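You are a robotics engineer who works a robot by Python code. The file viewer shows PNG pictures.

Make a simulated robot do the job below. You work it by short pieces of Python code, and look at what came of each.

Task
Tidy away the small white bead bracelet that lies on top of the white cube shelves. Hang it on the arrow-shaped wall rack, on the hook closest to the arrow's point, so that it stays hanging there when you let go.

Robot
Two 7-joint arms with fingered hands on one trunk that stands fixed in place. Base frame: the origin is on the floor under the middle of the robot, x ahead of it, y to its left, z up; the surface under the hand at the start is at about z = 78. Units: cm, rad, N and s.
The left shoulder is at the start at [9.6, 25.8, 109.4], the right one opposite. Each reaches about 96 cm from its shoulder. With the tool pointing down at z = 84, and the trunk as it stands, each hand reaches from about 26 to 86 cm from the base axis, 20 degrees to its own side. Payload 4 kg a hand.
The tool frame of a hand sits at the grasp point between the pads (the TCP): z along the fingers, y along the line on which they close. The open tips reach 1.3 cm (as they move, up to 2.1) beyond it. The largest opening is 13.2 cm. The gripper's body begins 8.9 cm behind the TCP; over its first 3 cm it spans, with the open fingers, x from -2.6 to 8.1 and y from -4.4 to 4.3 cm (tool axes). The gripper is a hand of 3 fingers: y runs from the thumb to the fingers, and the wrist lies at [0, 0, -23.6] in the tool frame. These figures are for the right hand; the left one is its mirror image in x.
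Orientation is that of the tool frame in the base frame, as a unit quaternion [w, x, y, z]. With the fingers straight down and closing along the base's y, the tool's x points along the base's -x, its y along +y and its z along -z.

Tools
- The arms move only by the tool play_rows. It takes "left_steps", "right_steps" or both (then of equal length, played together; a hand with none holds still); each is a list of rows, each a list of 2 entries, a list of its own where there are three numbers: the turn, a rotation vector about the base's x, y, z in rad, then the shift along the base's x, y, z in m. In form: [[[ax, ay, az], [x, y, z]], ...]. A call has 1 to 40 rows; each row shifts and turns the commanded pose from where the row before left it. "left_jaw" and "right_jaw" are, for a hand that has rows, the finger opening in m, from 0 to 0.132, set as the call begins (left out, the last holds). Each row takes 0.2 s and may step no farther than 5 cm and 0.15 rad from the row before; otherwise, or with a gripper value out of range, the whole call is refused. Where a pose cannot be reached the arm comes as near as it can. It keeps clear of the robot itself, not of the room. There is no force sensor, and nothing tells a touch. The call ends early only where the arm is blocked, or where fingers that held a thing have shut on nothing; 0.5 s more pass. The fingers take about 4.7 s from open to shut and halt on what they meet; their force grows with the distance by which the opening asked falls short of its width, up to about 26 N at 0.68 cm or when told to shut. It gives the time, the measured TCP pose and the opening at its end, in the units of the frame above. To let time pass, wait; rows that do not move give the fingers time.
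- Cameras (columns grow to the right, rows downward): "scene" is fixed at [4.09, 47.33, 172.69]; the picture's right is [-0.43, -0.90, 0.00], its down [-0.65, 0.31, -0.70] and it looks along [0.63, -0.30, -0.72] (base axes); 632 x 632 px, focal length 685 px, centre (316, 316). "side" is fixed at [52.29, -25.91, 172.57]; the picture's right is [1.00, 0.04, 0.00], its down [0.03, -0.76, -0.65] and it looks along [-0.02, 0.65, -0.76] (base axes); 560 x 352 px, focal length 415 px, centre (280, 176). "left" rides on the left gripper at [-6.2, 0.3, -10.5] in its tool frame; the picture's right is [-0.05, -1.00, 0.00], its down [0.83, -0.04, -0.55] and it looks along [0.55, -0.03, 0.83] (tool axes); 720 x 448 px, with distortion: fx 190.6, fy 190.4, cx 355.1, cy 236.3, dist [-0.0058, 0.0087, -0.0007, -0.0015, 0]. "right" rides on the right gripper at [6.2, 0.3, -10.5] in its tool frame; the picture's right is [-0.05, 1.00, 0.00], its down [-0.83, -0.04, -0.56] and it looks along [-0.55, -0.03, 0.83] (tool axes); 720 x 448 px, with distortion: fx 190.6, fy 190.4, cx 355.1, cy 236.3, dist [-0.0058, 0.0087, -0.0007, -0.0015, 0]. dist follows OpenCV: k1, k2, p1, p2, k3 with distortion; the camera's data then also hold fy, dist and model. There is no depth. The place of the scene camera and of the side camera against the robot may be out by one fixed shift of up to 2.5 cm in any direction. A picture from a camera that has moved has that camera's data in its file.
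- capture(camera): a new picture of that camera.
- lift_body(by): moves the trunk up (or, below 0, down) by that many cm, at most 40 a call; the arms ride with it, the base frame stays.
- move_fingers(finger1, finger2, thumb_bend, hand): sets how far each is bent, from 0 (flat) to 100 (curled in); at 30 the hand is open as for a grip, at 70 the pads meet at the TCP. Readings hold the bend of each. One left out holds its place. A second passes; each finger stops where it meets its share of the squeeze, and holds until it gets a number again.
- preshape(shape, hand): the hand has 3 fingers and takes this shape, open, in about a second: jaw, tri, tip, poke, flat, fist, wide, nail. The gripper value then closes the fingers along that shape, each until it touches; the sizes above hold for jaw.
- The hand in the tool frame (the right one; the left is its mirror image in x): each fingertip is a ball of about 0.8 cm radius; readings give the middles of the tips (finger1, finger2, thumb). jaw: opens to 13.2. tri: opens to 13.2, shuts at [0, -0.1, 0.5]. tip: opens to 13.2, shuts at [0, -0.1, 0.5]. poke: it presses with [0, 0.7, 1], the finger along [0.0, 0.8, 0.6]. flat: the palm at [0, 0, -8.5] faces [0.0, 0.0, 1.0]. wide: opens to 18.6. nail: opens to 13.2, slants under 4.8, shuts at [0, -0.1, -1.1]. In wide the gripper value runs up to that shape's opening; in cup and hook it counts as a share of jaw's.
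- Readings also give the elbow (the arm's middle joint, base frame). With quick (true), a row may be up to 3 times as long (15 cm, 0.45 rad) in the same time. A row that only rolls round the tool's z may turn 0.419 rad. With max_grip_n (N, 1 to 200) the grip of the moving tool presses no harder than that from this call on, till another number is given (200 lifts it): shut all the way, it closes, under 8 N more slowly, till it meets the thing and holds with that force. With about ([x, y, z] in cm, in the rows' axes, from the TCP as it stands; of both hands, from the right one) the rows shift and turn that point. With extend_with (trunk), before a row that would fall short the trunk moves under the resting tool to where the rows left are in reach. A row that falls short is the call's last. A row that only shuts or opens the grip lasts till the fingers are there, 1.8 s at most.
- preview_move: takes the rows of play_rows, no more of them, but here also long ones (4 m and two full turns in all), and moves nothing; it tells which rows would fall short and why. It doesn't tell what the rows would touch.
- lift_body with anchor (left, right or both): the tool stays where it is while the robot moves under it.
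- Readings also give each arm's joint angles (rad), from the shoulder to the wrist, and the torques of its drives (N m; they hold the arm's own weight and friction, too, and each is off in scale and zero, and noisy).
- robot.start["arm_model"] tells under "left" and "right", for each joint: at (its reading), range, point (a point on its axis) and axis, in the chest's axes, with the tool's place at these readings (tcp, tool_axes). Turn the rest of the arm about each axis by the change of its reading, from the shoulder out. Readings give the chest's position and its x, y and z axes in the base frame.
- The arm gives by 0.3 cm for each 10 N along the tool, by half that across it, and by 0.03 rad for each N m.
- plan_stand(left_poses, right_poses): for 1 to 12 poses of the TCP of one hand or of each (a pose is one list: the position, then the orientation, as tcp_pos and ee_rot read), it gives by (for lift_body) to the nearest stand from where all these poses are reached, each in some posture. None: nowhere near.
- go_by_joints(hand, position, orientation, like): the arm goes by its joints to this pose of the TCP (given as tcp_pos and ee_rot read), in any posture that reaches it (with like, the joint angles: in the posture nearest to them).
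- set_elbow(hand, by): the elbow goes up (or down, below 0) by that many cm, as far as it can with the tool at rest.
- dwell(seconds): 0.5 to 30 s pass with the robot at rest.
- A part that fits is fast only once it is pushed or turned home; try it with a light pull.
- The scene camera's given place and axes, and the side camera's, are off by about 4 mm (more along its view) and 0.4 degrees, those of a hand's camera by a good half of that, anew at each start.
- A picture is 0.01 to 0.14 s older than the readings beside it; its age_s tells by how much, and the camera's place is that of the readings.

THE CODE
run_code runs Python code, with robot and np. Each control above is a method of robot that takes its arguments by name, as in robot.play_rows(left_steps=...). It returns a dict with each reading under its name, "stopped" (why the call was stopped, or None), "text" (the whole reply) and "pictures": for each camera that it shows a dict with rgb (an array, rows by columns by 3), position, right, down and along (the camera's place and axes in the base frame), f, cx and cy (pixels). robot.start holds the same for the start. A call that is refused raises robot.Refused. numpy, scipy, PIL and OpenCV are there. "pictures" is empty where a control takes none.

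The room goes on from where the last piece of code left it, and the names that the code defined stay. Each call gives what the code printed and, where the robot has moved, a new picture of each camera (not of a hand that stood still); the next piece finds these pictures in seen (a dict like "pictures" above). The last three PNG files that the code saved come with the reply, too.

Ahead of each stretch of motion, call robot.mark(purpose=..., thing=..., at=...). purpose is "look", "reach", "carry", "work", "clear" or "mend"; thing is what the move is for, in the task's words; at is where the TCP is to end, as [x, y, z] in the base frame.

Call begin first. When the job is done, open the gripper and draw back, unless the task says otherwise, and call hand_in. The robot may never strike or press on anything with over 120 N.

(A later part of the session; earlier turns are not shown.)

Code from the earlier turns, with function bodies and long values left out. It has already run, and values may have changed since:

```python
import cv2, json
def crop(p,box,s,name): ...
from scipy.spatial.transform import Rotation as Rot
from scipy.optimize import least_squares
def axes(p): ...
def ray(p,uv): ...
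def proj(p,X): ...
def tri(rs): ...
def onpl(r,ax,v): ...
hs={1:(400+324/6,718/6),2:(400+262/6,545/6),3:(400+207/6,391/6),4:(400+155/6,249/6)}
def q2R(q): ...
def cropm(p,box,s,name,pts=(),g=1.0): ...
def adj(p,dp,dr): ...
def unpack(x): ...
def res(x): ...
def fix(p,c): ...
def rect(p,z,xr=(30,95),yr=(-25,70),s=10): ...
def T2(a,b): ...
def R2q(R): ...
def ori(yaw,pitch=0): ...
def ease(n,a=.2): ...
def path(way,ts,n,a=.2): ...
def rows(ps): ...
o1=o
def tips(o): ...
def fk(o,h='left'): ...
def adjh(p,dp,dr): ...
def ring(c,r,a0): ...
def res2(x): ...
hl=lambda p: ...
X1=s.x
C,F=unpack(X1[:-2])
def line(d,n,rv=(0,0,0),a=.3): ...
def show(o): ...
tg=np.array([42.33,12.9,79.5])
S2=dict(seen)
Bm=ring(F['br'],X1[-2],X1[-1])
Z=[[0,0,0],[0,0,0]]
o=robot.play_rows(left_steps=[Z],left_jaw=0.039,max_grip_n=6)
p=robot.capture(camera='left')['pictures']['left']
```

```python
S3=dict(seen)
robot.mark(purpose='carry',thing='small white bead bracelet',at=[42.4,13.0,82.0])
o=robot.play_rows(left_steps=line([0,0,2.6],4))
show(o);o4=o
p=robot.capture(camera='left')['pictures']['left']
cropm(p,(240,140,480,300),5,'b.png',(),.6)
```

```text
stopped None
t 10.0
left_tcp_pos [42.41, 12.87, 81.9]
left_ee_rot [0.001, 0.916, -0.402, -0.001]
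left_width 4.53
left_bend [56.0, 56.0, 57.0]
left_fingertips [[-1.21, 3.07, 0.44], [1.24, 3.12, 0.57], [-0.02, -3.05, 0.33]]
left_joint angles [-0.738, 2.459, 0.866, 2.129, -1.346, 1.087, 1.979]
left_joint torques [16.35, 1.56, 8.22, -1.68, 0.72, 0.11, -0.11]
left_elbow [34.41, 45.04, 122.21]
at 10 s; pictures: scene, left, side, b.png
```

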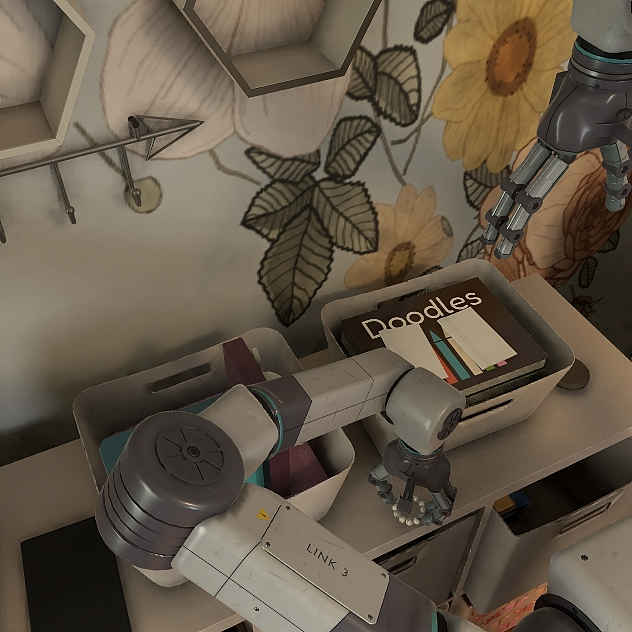

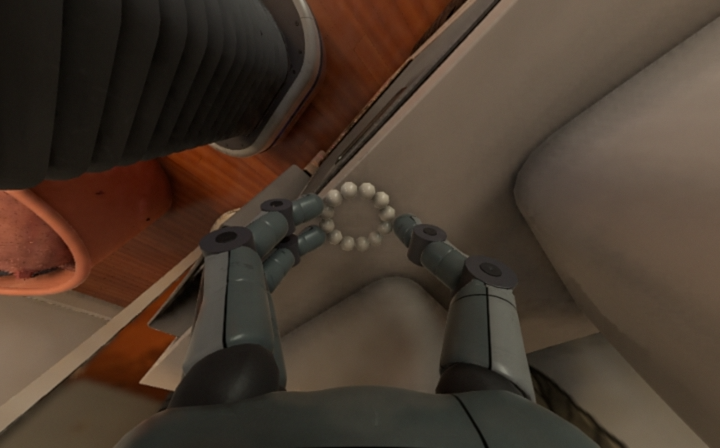

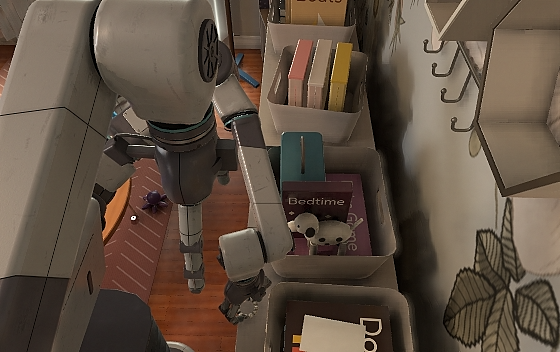

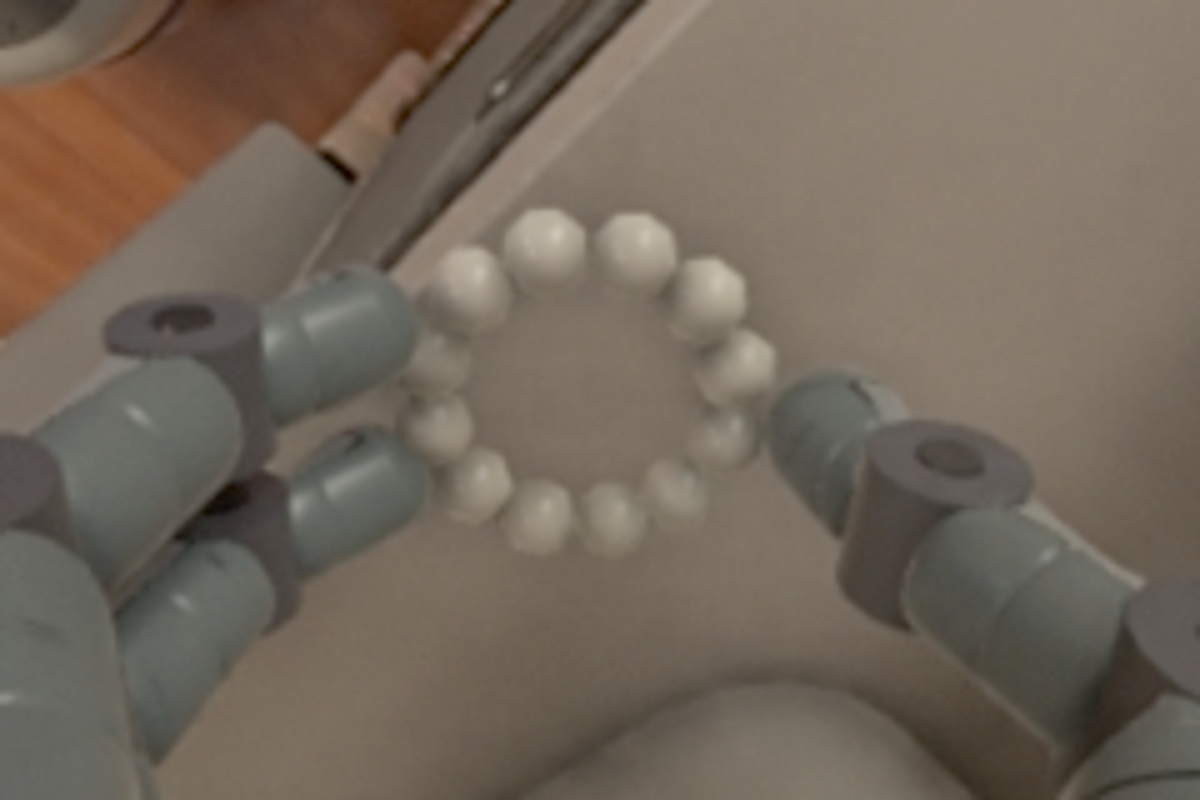

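```python
import time
S4=dict(seen)
time.sleep(2.5)
c=robot.capture(camera='left');print(c['text']);p=c['pictures']['left']
def shift(a,b,box):
    g=lambda q:cv2.cvtColor(q['rgb'],cv2.COLOR_RGB2GRAY).astype(np.float32)[box[1]:box[3],box[0]:box[2]]
    w=np.eye(2,3,dtype=np.float32)
    cc,w=cv2.findTransformECC(g(a),g(b),w,cv2.MOTION_AFFINE,(3,200,1e-6),None,1)
    m=np.array([(box[2]-box[0])/2,(box[3]-box[1])/2])
    return round(cc,3),w[:,:2]@m+w[:,2]-m,np.round(np.diag(w[:,:2])*100-100,2)
print(shift(S4['left'],p,(325,180,393,254)),shift(S3['left'],p,(325,180,393,254)))
p0=np.array(o4['left_tcp_pos'])
way=[[*p0,132.5,0],[42.6,15.5,97,137,2],[45,24,111,150,12],[58,33,120.5,168,30],[76,35.8,122,180,45]]
p2=path(way,[0,.22,.46,.73,1],30)
r2=rows(p2)
print(robot.preview_move(left_steps=r2)['text'])
for p_,R_ in p2[::2]: print(p_,'wrist',p_+R_@[0,0,-23.6],'cam',p_+R_@[-8,0,-10])
```

```text
taken
(0.999, array([0., 0.]), array([-0.07,  0.03], dtype=float32)) (0.875, array([-0.13, -0.56]), array([-0.72, -1.22], dtype=float32))
rows 30 max turn 0.074 max step 3.19
every row is in reach
left fingertips at the last pose, as now bent (base frame): [[75.5, 32.9, 120.9], [77.2, 32.9, 122.6], [76.3, 39.1, 121.8]]
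[42.41 12.87 81.9 ] wrist [ 42.41  12.87 105.5 ] cam [37.01 18.77 91.9 ]
[42.41 12.89 82.92] wrist [ 42.41  12.89 106.52] cam [37.   18.79 92.92]
[42.42 13.13 85.92] wrist [ 42.36  13.13 109.52] cam [36.94 18.97 95.91]
[42.48 13.93 90.76] wrist [ 42.17  13.93 114.36] cam [ 36.75  19.64 100.69]
[42.58 15.29 96.26] wrist [ 41.83  15.29 119.85] cam [ 36.45  20.78 106.07]
[ 42.92  17.43 101.56] wrist [ 41.32  17.43 125.11] cam [ 36.14  22.58 111.12]
[ 43.76  20.68 106.64] wrist [ 40.64  20.68 130.03] cam [ 35.96  25.3  115.69]
[ 44.97  23.94 110.93] wrist [ 40.1   23.94 134.02] cam [ 36.14  27.95 119.28]
[ 47.53  27.06 114.67] wrist [ 40.66  27.06 137.25] cam [ 37.66  30.4  122.12]
[ 51.85  30.21 118.03] wrist [ 42.68  30.21 139.78] cam [ 40.98  32.77 124.3 ]
[ 56.76  32.6  120.22] wrist [ 45.45  32.6  140.93] cam [ 45.14  34.43 125.26]
[ 61.62  33.95 121.05] wrist [ 48.53  33.95 140.69] cam [ 49.49  35.18 124.99]
[ 67.    35.05 121.63] wrist [ 52.34  35.05 140.12] cam [ 54.54  35.73 124.51]
[ 71.87  35.64 121.92] wrist [ 56.04  35.64 139.42] cam [ 59.24  35.92 123.97]
[ 74.95  35.79 122.  ] wrist [ 58.47  35.79 138.88] cam [ 62.24  35.86 123.56]
[ 76.   35.8 122. ] wrist [ 59.31  35.8  138.69] cam [ 63.27  35.8  123.41]
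at 10 s; pictures: scene, side
```

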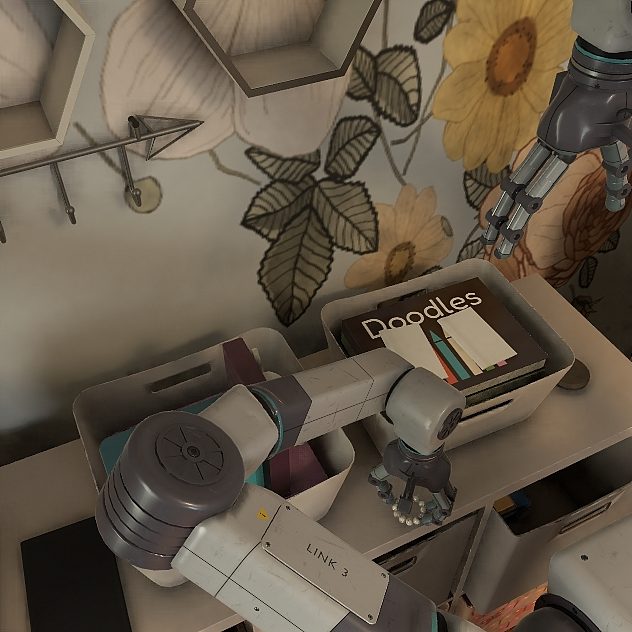

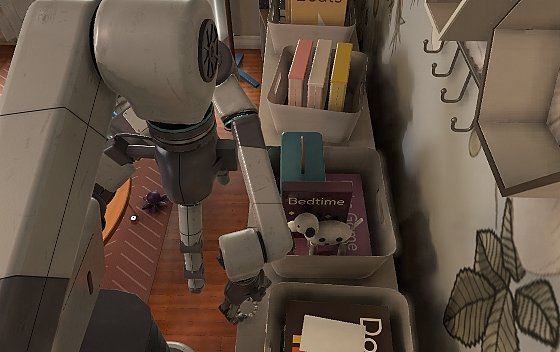

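```python
o=robot.dwell(seconds=1.0);show(o)
p=robot.capture(camera='left')['pictures']['left']
print(shift(S4['left'],p,(325,180,393,254)))
```

```text
stopped None
t 11.0
left_tcp_pos [42.42, 12.89, 81.9]
left_ee_rot [0.001, 0.916, -0.402, -0.001]
left_width 4.53
left_bend [56.0, 56.0, 57.0]
left_fingertips [[-1.21, 3.07, 0.44], [1.24, 3.12, 0.57], [-0.02, -3.05, 0.33]]
left_joint angles [-0.738, 2.457, 0.866, 2.129, -1.346, 1.087, 1.979]
left_joint torques [16.12, 2.1, 8.43, -1.9, 0.66, 0.03, -0.07]
left_elbow [34.1, 45.29, 122.75]
(0.998, array([0.02, 0.  ]), array([-0.05,  0.07], dtype=float32))
at 11 s; pictures: scene, side
```

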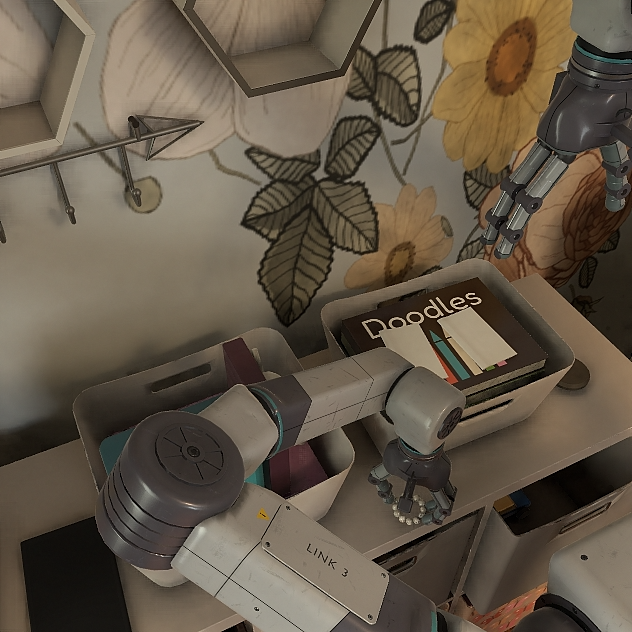

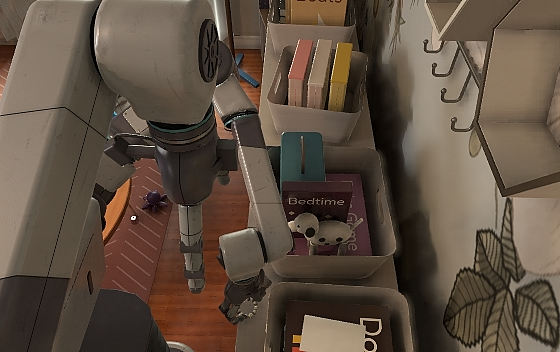

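```python
p0=np.array(o['left_tcp_pos'])
way=[[*p0,132.5,0],[42.6,15.8,97,137,2],[45,25.5,111.5,150,12],[58,33.5,120.5,168,31],[77,35.8,122.5,180,50]]
p2=path(way,[0,.22,.46,.73,1],30)
r2=rows(p2)
pv=robot.preview_move(left_steps=r2+rows([p2[-1],(np.array([82.3,35.8,119.3]),ori(180,50)),(np.array([83.4,35.8,115.5]),ori(180,70)),(np.array([68,35.8,120]),ori(180,70))]))['text'];print(pv)
if 'every row is in reach' in pv:
    robot.mark(purpose='carry',thing='small white bead bracelet',at=[77,35.8,122.5])
    o=robot.play_rows(left_steps=r2);print(o['text']);o5=o
```

```text
rows 30 max turn 0.075 max step 3.31
rows 3 max turn 0.349 max step 16.04
every row is in reach
left fingertips at the last pose, as now bent (base frame): [[68.1, 32.8, 118.8], [68.9, 32.8, 121.1], [68.4, 39.0, 120.0]]
t: 17.5
left_tcp_pos: [77.13, 36.08, 122.61]
left_ee_rot: [0.002, 0.907, -0.001, 0.422]
left_width: 4.53
left_shape: jaw
left_bend: [56.0, 56.0, 57.0]
left_fingertips: [[-1.21, 3.07, 0.44], [1.24, 3.12, 0.57], [-0.02, -3.05, 0.33]]
left_joint angles: [-0.429, 2.257, 1.037, 1.276, -1.393, 1.063, 1.913]
left_joint torques: [17.85, 7.8, 9.53, -3.82, 0.41, -0.68, -0.05]
left_elbow: [25.91, 50.27, 126.64]
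right_tcp_pos: [41.37, 1.8, 131.59]
right_ee_rot: [-0.001, 0.0, 1.0, -0.001]
right_width: 13.2
right_shape: jaw
right_bend: [30.0, 30.0, 30.0]
right_fingertips: [[1.14, 7.4, 0.52], [-1.25, 7.34, 0.55], [0.02, -7.46, 0.41]]
right_joint angles: [2.784, 0.211, -1.401, 1.367, 2.496, -2.007, -0.11]
right_joint torques: [15.36, 4.38, 4.07, -5.21, -0.6, 0.07, 0.0]
right_elbow: [28.61, -29.89, 137.38]
left joints allow a turn about the tool's z of: [4.887, -1.047]
trunk travel left (down, up): [-14.0, 32.2]
chest position: [6.23, 0.19, 110.36]
chest axes: [[0.9645, -0.0004, -0.2641], [0.0, 1.0, -0.0016], [0.2641, 0.0015, 0.9645]]
at 17 s; pictures: scene, left, side
```

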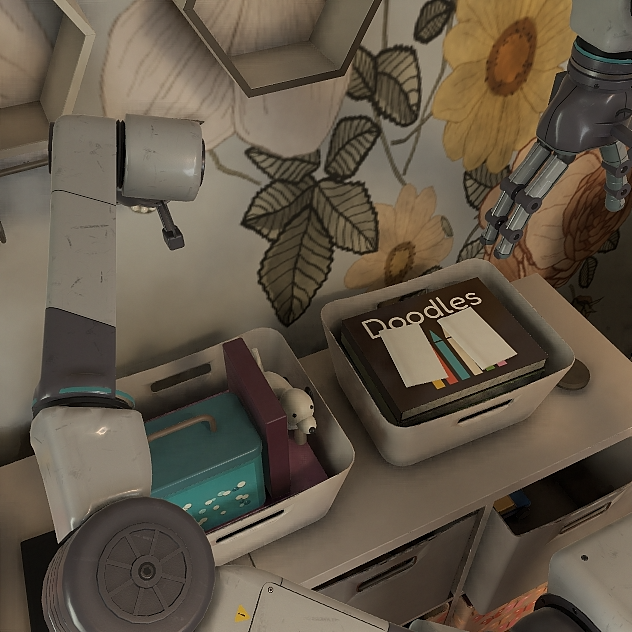

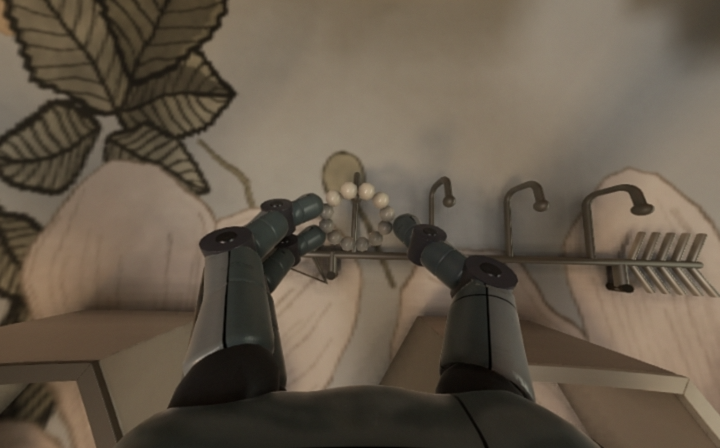

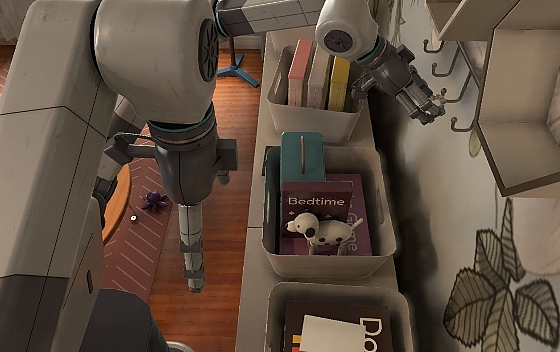

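```python
S5=dict(seen)
H=np.array([F['h%d'%i] for i in (1,2,3,4)])
prof=np.array([[0,0,0],[.3,0,-1.78],[1.25,0,-2.76],[3.36,0,-2.73],[4.03,0,-2.05],[4.0,0,4.8]])
HP=np.concatenate([h+prof for h in H])
R5=q2R(o5['left_ee_rot']);p5=np.array(o5['left_tcp_pos'])
cropm(S5['left'],(300,150,480,290),7,'a.png',proj(hl(S5['left']),np.r_[HP,tips(o5)]),.7)
cropm(S5['left'],(490,160,670,290),6,'b.png',proj(hl(S5['left']),HP),.7)
cropm(S5['side'],(400,60,490,145),11,'c.png',proj(C['side'],np.r_[HP,tips(o5)]),.7)
```

```text
at 17 s; pictures: a.png, b.png, c.png
```

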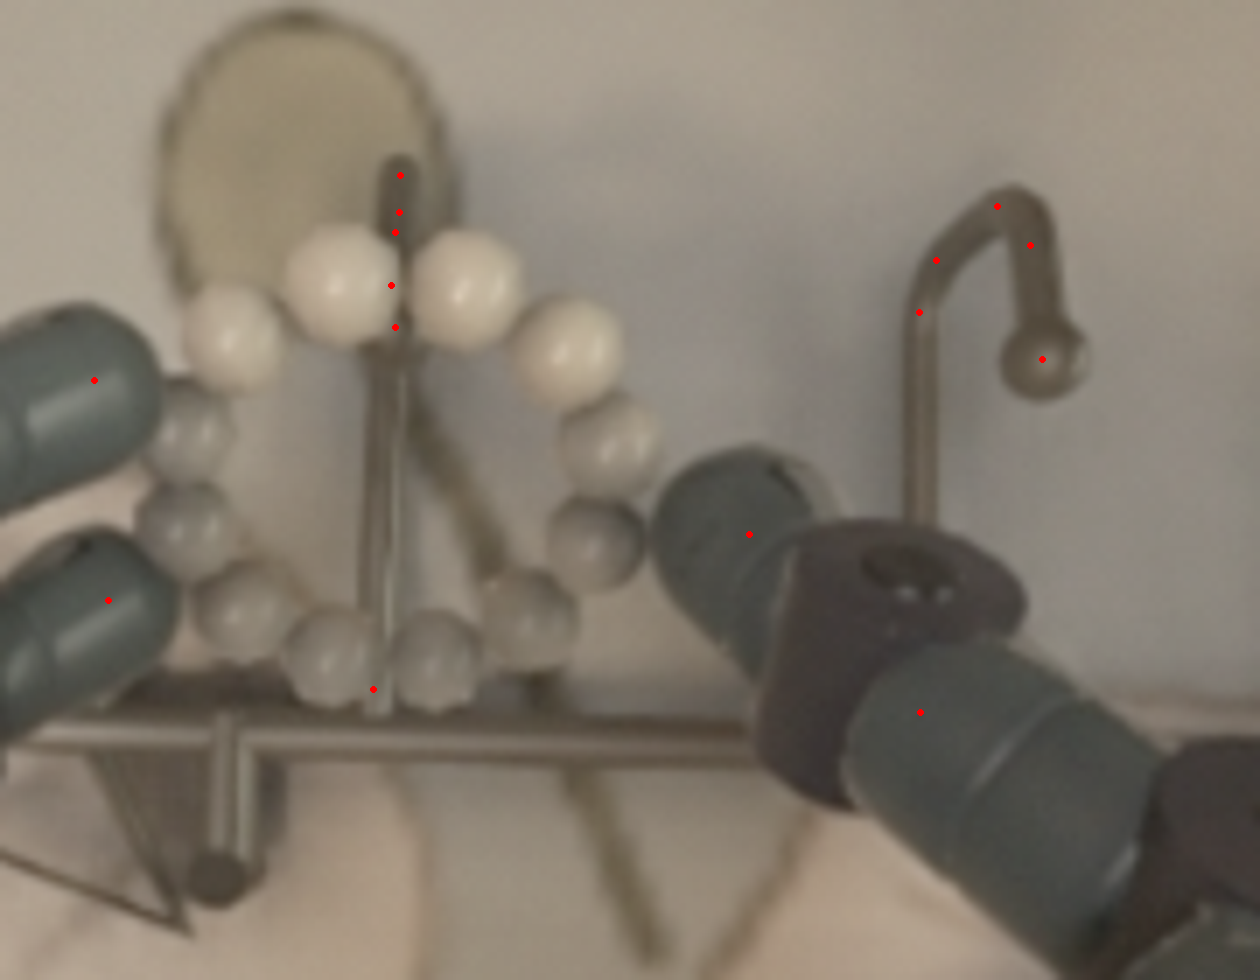

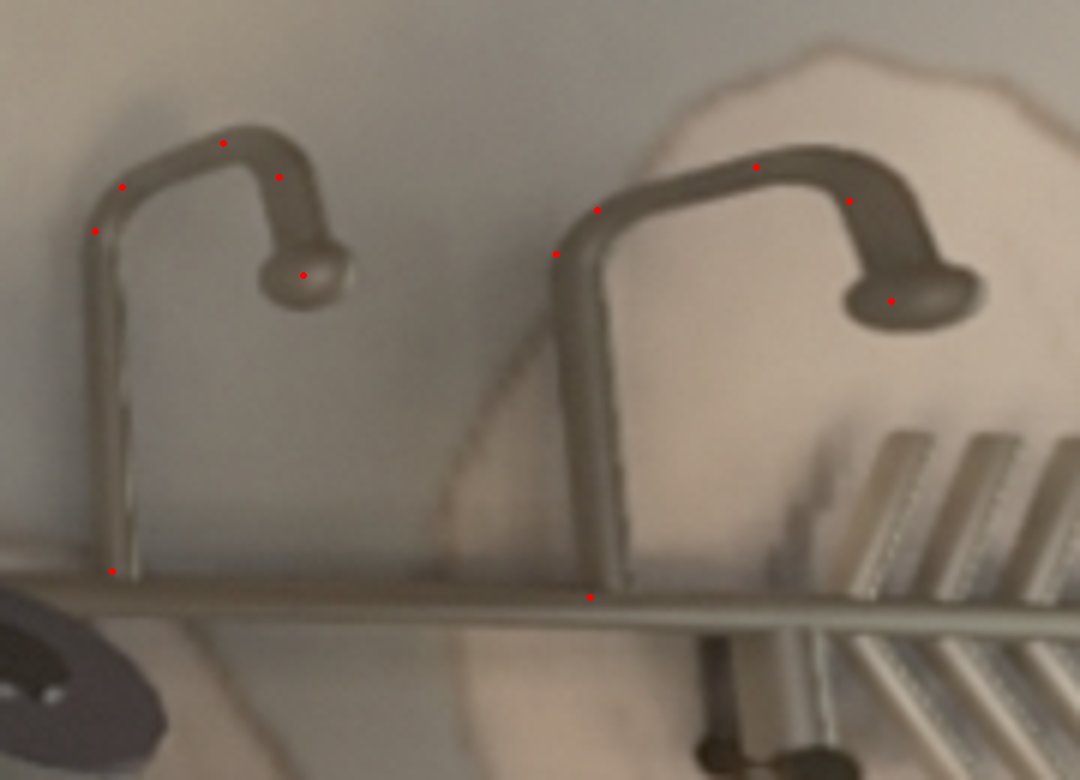

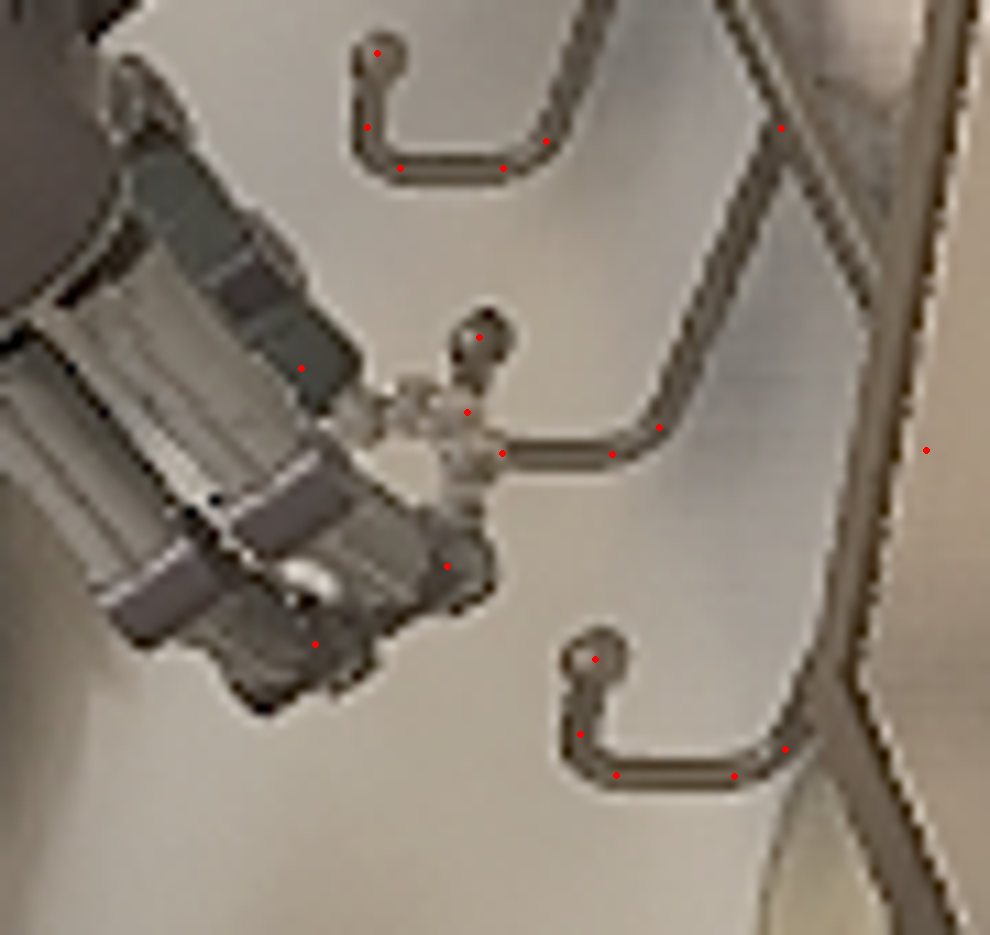

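```python
b5=np.array([(436,659),(329,655),(243,610),(185,531),(181,430),(236,339),(342,285),(466,290),(569,351),(611,445),(596,543),(528,619)])/7+[300,150]
cam5=hl(S5['left'])
def ringT(x):
    a=np.radians(x[5]+30*np.arange(12));L=2.12*np.stack([np.cos(a),np.sin(a),0*a],1)
    return L@Rot.from_rotvec([x[3],x[4],0]).as_matrix().T+x[:3]
sr=least_squares(lambda x:(proj(cam5,ringT(x)@R5.T+p5)-b5).ravel(),[0,0,.9,0,0,-15]);print(sr.cost,sr.x,np.degrees(sr.x[3:5]))
BT=ringT(sr.x);cT=sr.x[:3]
# hooks again, with the close picture
h5={1:(300+1044/7,150+358/7),2:(490+307/6,160+274/6),3:(490+916/6,160+297/6)}
for i,uv in h5.items(): print(i+1,tri([ray(cam5,uv),ray(C['side'],hs[i+1])]),H[i])
print(onpl(ray(cam5,(300+399/7,150+175/7)),0,84.1))
ball=np.array([82.8,35.8,118.72])
pr=np.array([[0,0,0],[.3,0,-1.78],[.6,0,-2.5],[1.25,0,-2.76],[3.3,0,-2.75],[3.8,0,-2.5],[4.03,0,-2.0],[4.0,0,5.3]])+ball
rod=np.concatenate([np.linspace(a,b,25) for a,b in zip(pr[:-1],pr[1:])])
FT=np.array(o5['left_fingertips'])
def clear(p,R):
    Bw=BT@R.T+p;Tw=FT@R.T+p
    d=lambda A,B:np.linalg.norm(A[:,None]-B[None],axis=2).min()
    return np.array([d(Bw,ball[None])-1.15,d(Bw,rod)-.9,min(d(Tw,rod)-1.15,d(Tw,ball[None])-1.4)])
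c5=p5+R5@cT;print('ring now',c5)
cw=[[*c5,180,50],[81.2,35.8,120.3,180,50],[82.75,35.8,118.6,180,50],[83.45,35.8,117.0,180,54],[84.2,35.8,115.15,180,68]]
pp=[(c-R@cT,R) for c,R in path(cw,[0,.3,.55,.75,1],20)]
for p_,R_ in pp: print(p_+R_@cT,clear(p_,R_))
```

```text
0.3896082416317076 [ -0.04   0.33   0.85  -0.02  -0.02 -15.37] [-1.13 -1.12]
2 (array([ 82.86,  44.89, 118.66]), array([0.01, 0.01])) [ 82.83  44.86 118.7 ]
3 (array([ 82.84,  54.06, 118.62]), array([0.05, 0.05])) [ 82.78  53.99 118.7 ]
4 (array([ 82.73,  63.58, 118.62]), array([0.06, 0.06])) [ 82.66  63.2  118.76]
[ 84.1   35.78 115.97]
ring now [ 77.76  35.74 122.04]
[ 77.76  35.74 122.04] [4.96 5.21 5.51]
[ 77.87  35.75 121.99] [4.86 5.11 5.41]
[ 78.2   35.75 121.87] [4.57 4.82 5.12]
[ 78.73  35.76 121.66] [4.11 4.36 4.66]
[ 79.42  35.78 121.35] [3.51 3.76 4.07]
[ 80.14  35.79 120.99] [2.89 3.14 3.48]
[ 80.77  35.8  120.61] [2.28 2.53 2.92]
[ 81.3   35.8  120.22] [1.74 1.99 2.45]
[ 81.76  35.8  119.82] [1.33 1.58 2.09]
[ 82.16  35.8  119.4 ] [1.08 1.26 1.83]
[ 82.51  35.8  118.96] [0.99 1.   1.68]
[ 82.8   35.8  118.51] [0.82 0.8  1.61]
[ 83.04  35.8  118.01] [0.72 0.66 1.55]
[ 83.25  35.8  117.5 ] [0.7  0.64 1.57]
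[ 83.45  35.8  117.  ] [0.81 0.66 1.67]
[ 83.65  35.8  116.52] [0.99 0.84 1.72]
[ 83.84  35.8  116.06] [1.21 1.01 1.8 ]
[ 84.    35.8  115.65] [1.41 0.69 1.8 ]
[ 84.11  35.8  115.37] [1.55 0.47 1.72]
[ 84.18  35.8  115.21] [1.64 0.34 1.69]
[ 84.2   35.8  115.15] [1.67 0.3  1.68]
at 17 s; pictures: none, as the robot has not moved
```

```python
cw=[[*c5,180,50],[81.0,35.8,120.3,180,50],[82.5,35.8,118.9,180,50]]
pp=[(c-R@cT,R) for c,R in path(cw,[0,.58,1],8,.3)]
robot.mark(purpose='carry',thing='small white bead bracelet',at=pp[-1][0].round(1).tolist())
o=robot.play_rows(left_steps=rows(pp));show(o);o6=o
R6=q2R(o['left_ee_rot']);p6=np.array(o['left_tcp_pos']);print(p6+R6@cT,clear(p6,R6))
p=robot.capture(camera='left')['pictures']['left'];q=robot.capture(camera='side')['pictures']['side']
cropm(p,(300,150,480,290),7,'a.png',proj(hl(p),np.r_[pr,BT@R6.T+p6]),.7)
cropm(q,(410,70,500,155),11,'c.png',proj(C['side'],pr),.7)
```

```text
rows 8 max turn 0.0 max step 1.16
stopped None
t 20.1
left_tcp_pos [81.72, 35.96, 119.53]
left_ee_rot [0.003, 0.907, -0.002, 0.422]
left_width 4.53
left_bend [56.0, 56.0, 57.0]
left_fingertips [[-1.21, 3.07, 0.44], [1.24, 3.12, 0.57], [-0.02, -3.05, 0.33]]
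left_joint angles [-0.541, 2.334, 1.04, 1.15, -1.367, 0.984, 1.868]
left_joint torques [19.02, 7.5, 9.06, -4.07, 0.57, -0.74, -0.11]
left_elbow [28.91, 48.49, 125.98]
[ 82.34  35.62 118.96] [0.81 1.06 1.88]
at 20 s; pictures: scene, left, side, a.png, c.png
```

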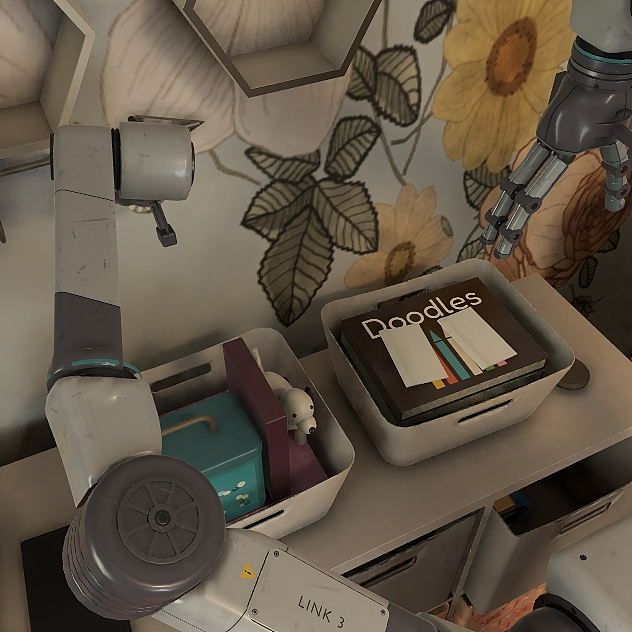

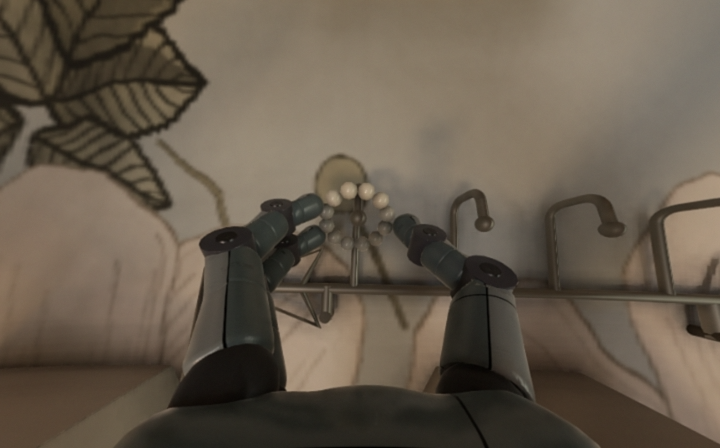

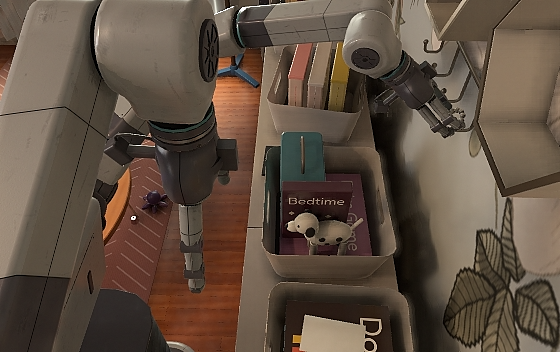

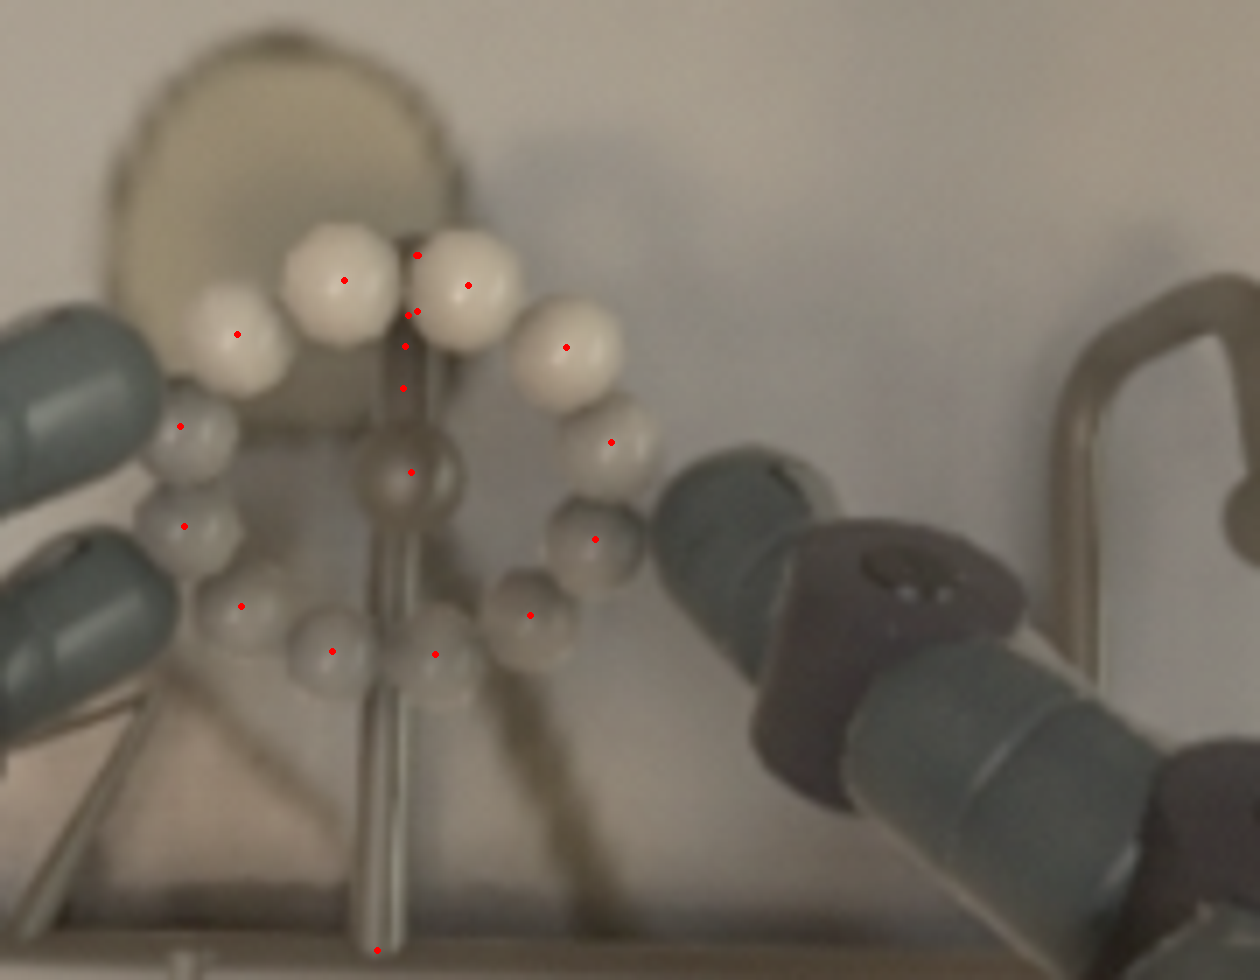

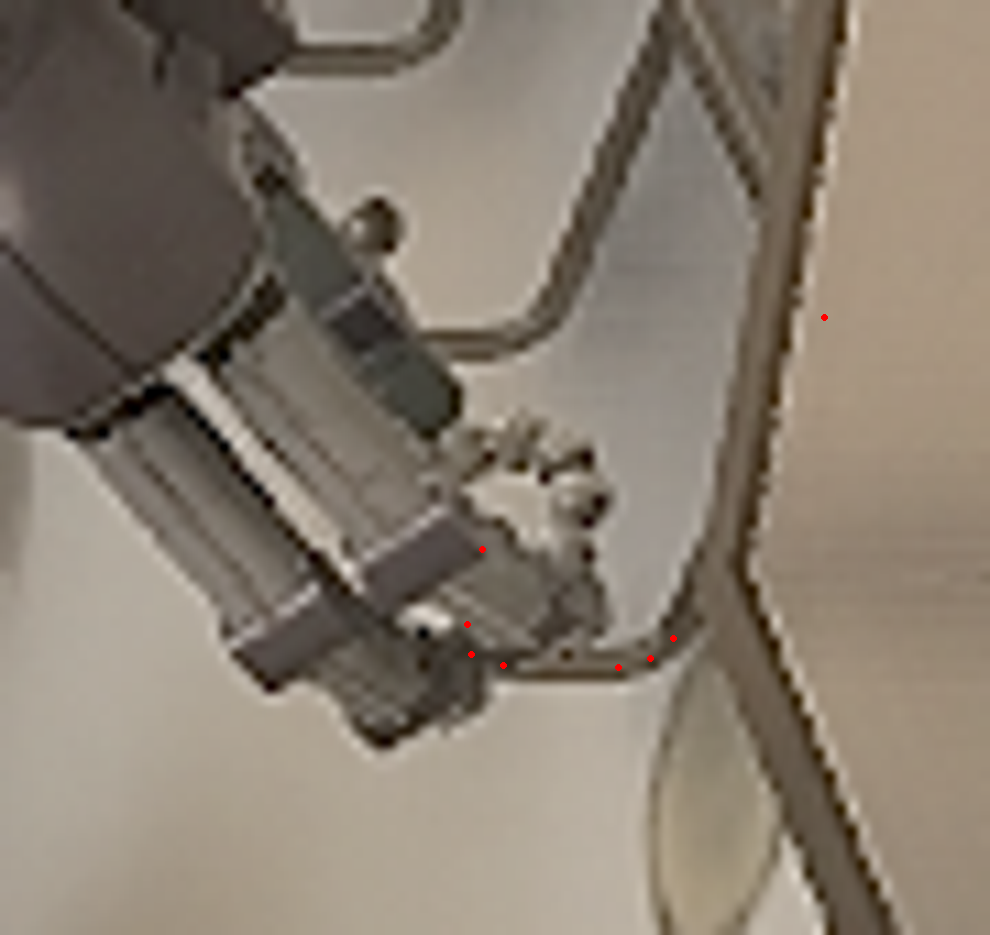

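```python
c6=p6+R6@cT
cw=[[*c6,180,50],[82.9,35.76,118.25,180,50],[83.45,35.78,117.0,180,54],[84.2,35.78,115.15,180,68]]
pp=[(c-R@cT,R) for c,R in path(cw,[0,.2,.5,1],11,.25)]
print(np.min([clear(*a) for a in pp],0))
robot.mark(purpose='carry',thing='small white bead bracelet',at=pp[-1][0].round(1).tolist())
o=robot.play_rows(left_steps=rows(pp));show(o);o7=o
R7=q2R(o['left_ee_rot']);p7=np.array(o['left_tcp_pos']);print(p7+R7@cT,clear(p7,R7))
p=robot.capture(camera='left')['pictures']['left'];q=robot.capture(camera='side')['pictures']['side']
cropm(p,(300,150,480,290),7,'a.png',proj(hl(p),np.r_[pr,BT@R7.T+p7]),.7)
cropm(q,(410,80,500,165),11,'c.png',proj(C['side'],pr),.7)
```

```text
[0.7  0.29 1.57]
rows 11 max turn 0.062 max step 0.57
stopped None
t 22.8
left_tcp_pos [83.42, 36.08, 115.48]
left_ee_rot [0.003, 0.828, 0.0, 0.56]
left_width 4.52
left_bend [56.0, 56.0, 56.0]
left_fingertips [[-1.19, 3.22, 0.63], [1.24, 3.12, 0.57], [0.0, -3.01, 0.4]]
left_joint angles [-0.548, 2.206, 0.963, 1.417, -1.785, 0.6, 2.251]
left_joint torques [17.06, 7.14, 9.64, -3.71, 0.41, -0.19, -0.08]
left_elbow [26.87, 51.65, 123.48]
[ 84.19  35.74 115.13] [1.68 0.26 1.73]
at 23 s; pictures: scene, left, side, a.png, c.png
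```

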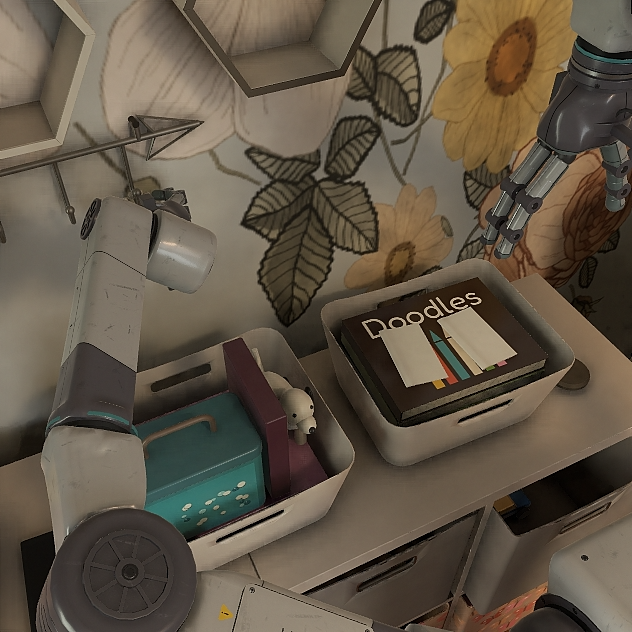

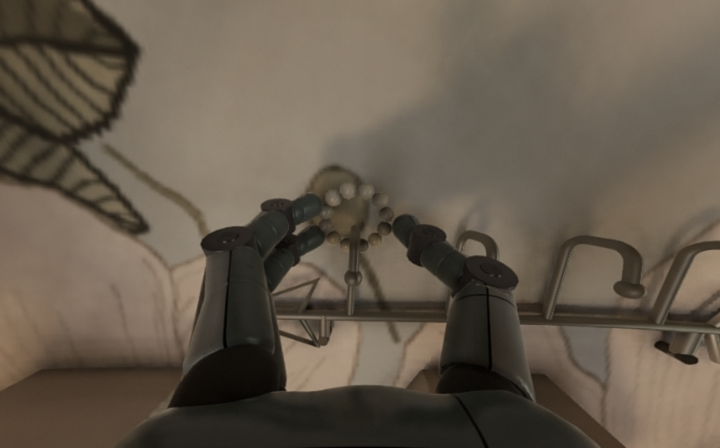

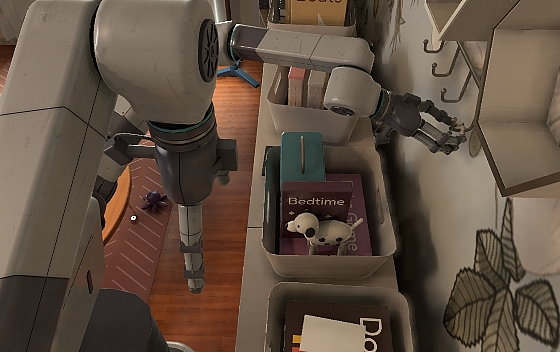

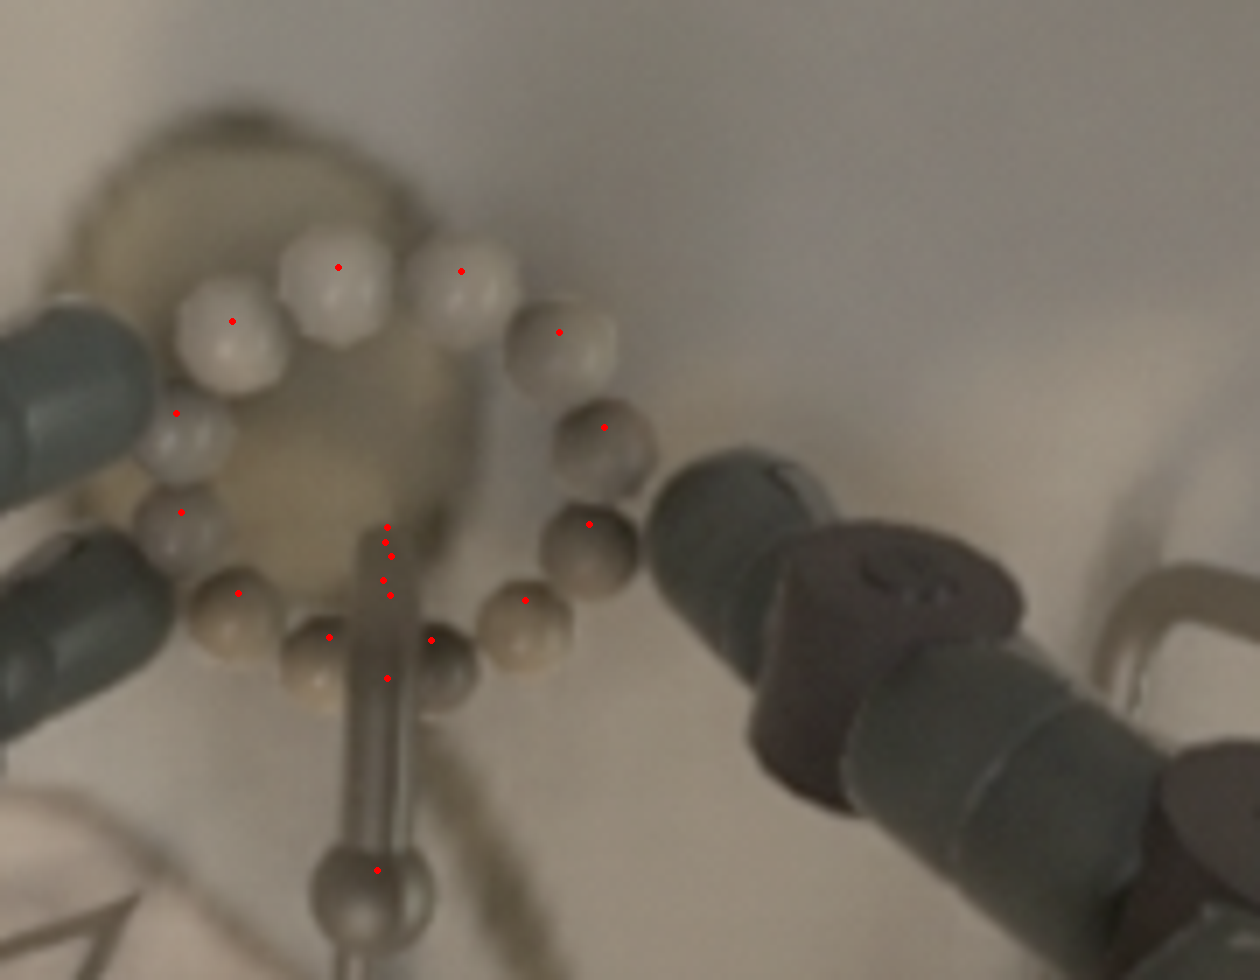

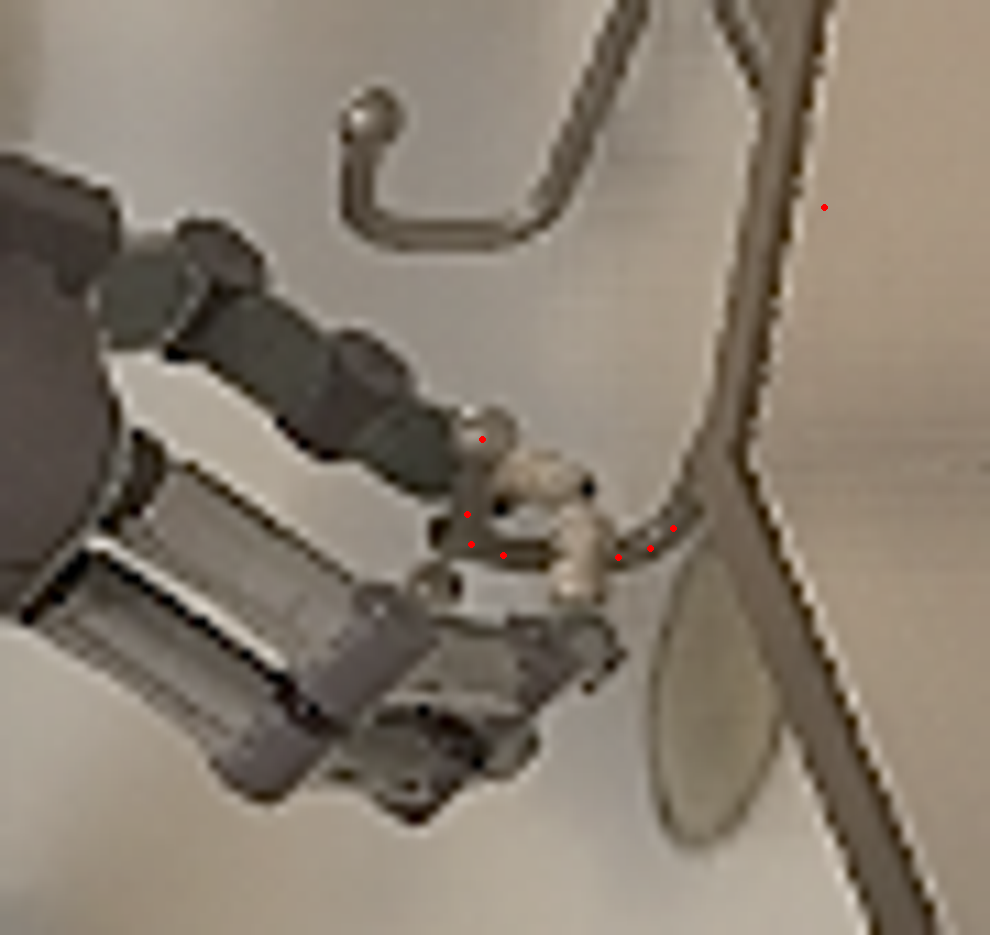

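```python
end=p7+np.array([-16,0,5.5])
robot.mark(purpose='clear',thing='small white bead bracelet',at=end.round(1).tolist())
o=robot.play_rows(left_steps=[Z],left_jaw=0.072);print(o['left_width'],o['stopped'])
if o['left_width']>6.5:
    o=robot.play_rows(left_steps=line(end-p7,10,a=.4));show(o)
p=robot.capture(camera='left')['pictures']['left'];q=robot.capture(camera='side')['pictures']['side'];r=robot.capture(camera='scene')['pictures']['scene']
cropm(p,(290,140,450,260),7,'a.png',(),.7)
cropm(r,(60,100,240,260),6,'b.png',(),.7)
cropm(q,(410,80,500,165),11,'c.png',(),.7)
```

```text
7.07 None
stopped None
t 26.5
left_tcp_pos [67.46, 36.0, 121.0]
left_ee_rot [0.003, 0.829, 0.0, 0.559]
left_width 7.11
left_bend [48.0, 48.0, 48.0]
left_fingertips [[-1.24, 4.42, 0.49], [1.17, 4.42, 0.46], [-0.03, -4.57, 0.46]]
left_joint angles [-0.194, 1.857, 0.972, 1.888, -1.836, 0.944, 2.269]
left_joint torques [12.06, 11.15, 10.13, -3.58, 0.2, -0.54, -0.11]
left_elbow [16.24, 57.77, 119.45]
at 26 s; pictures: scene, left, side, a.png, b.png, c.png
```

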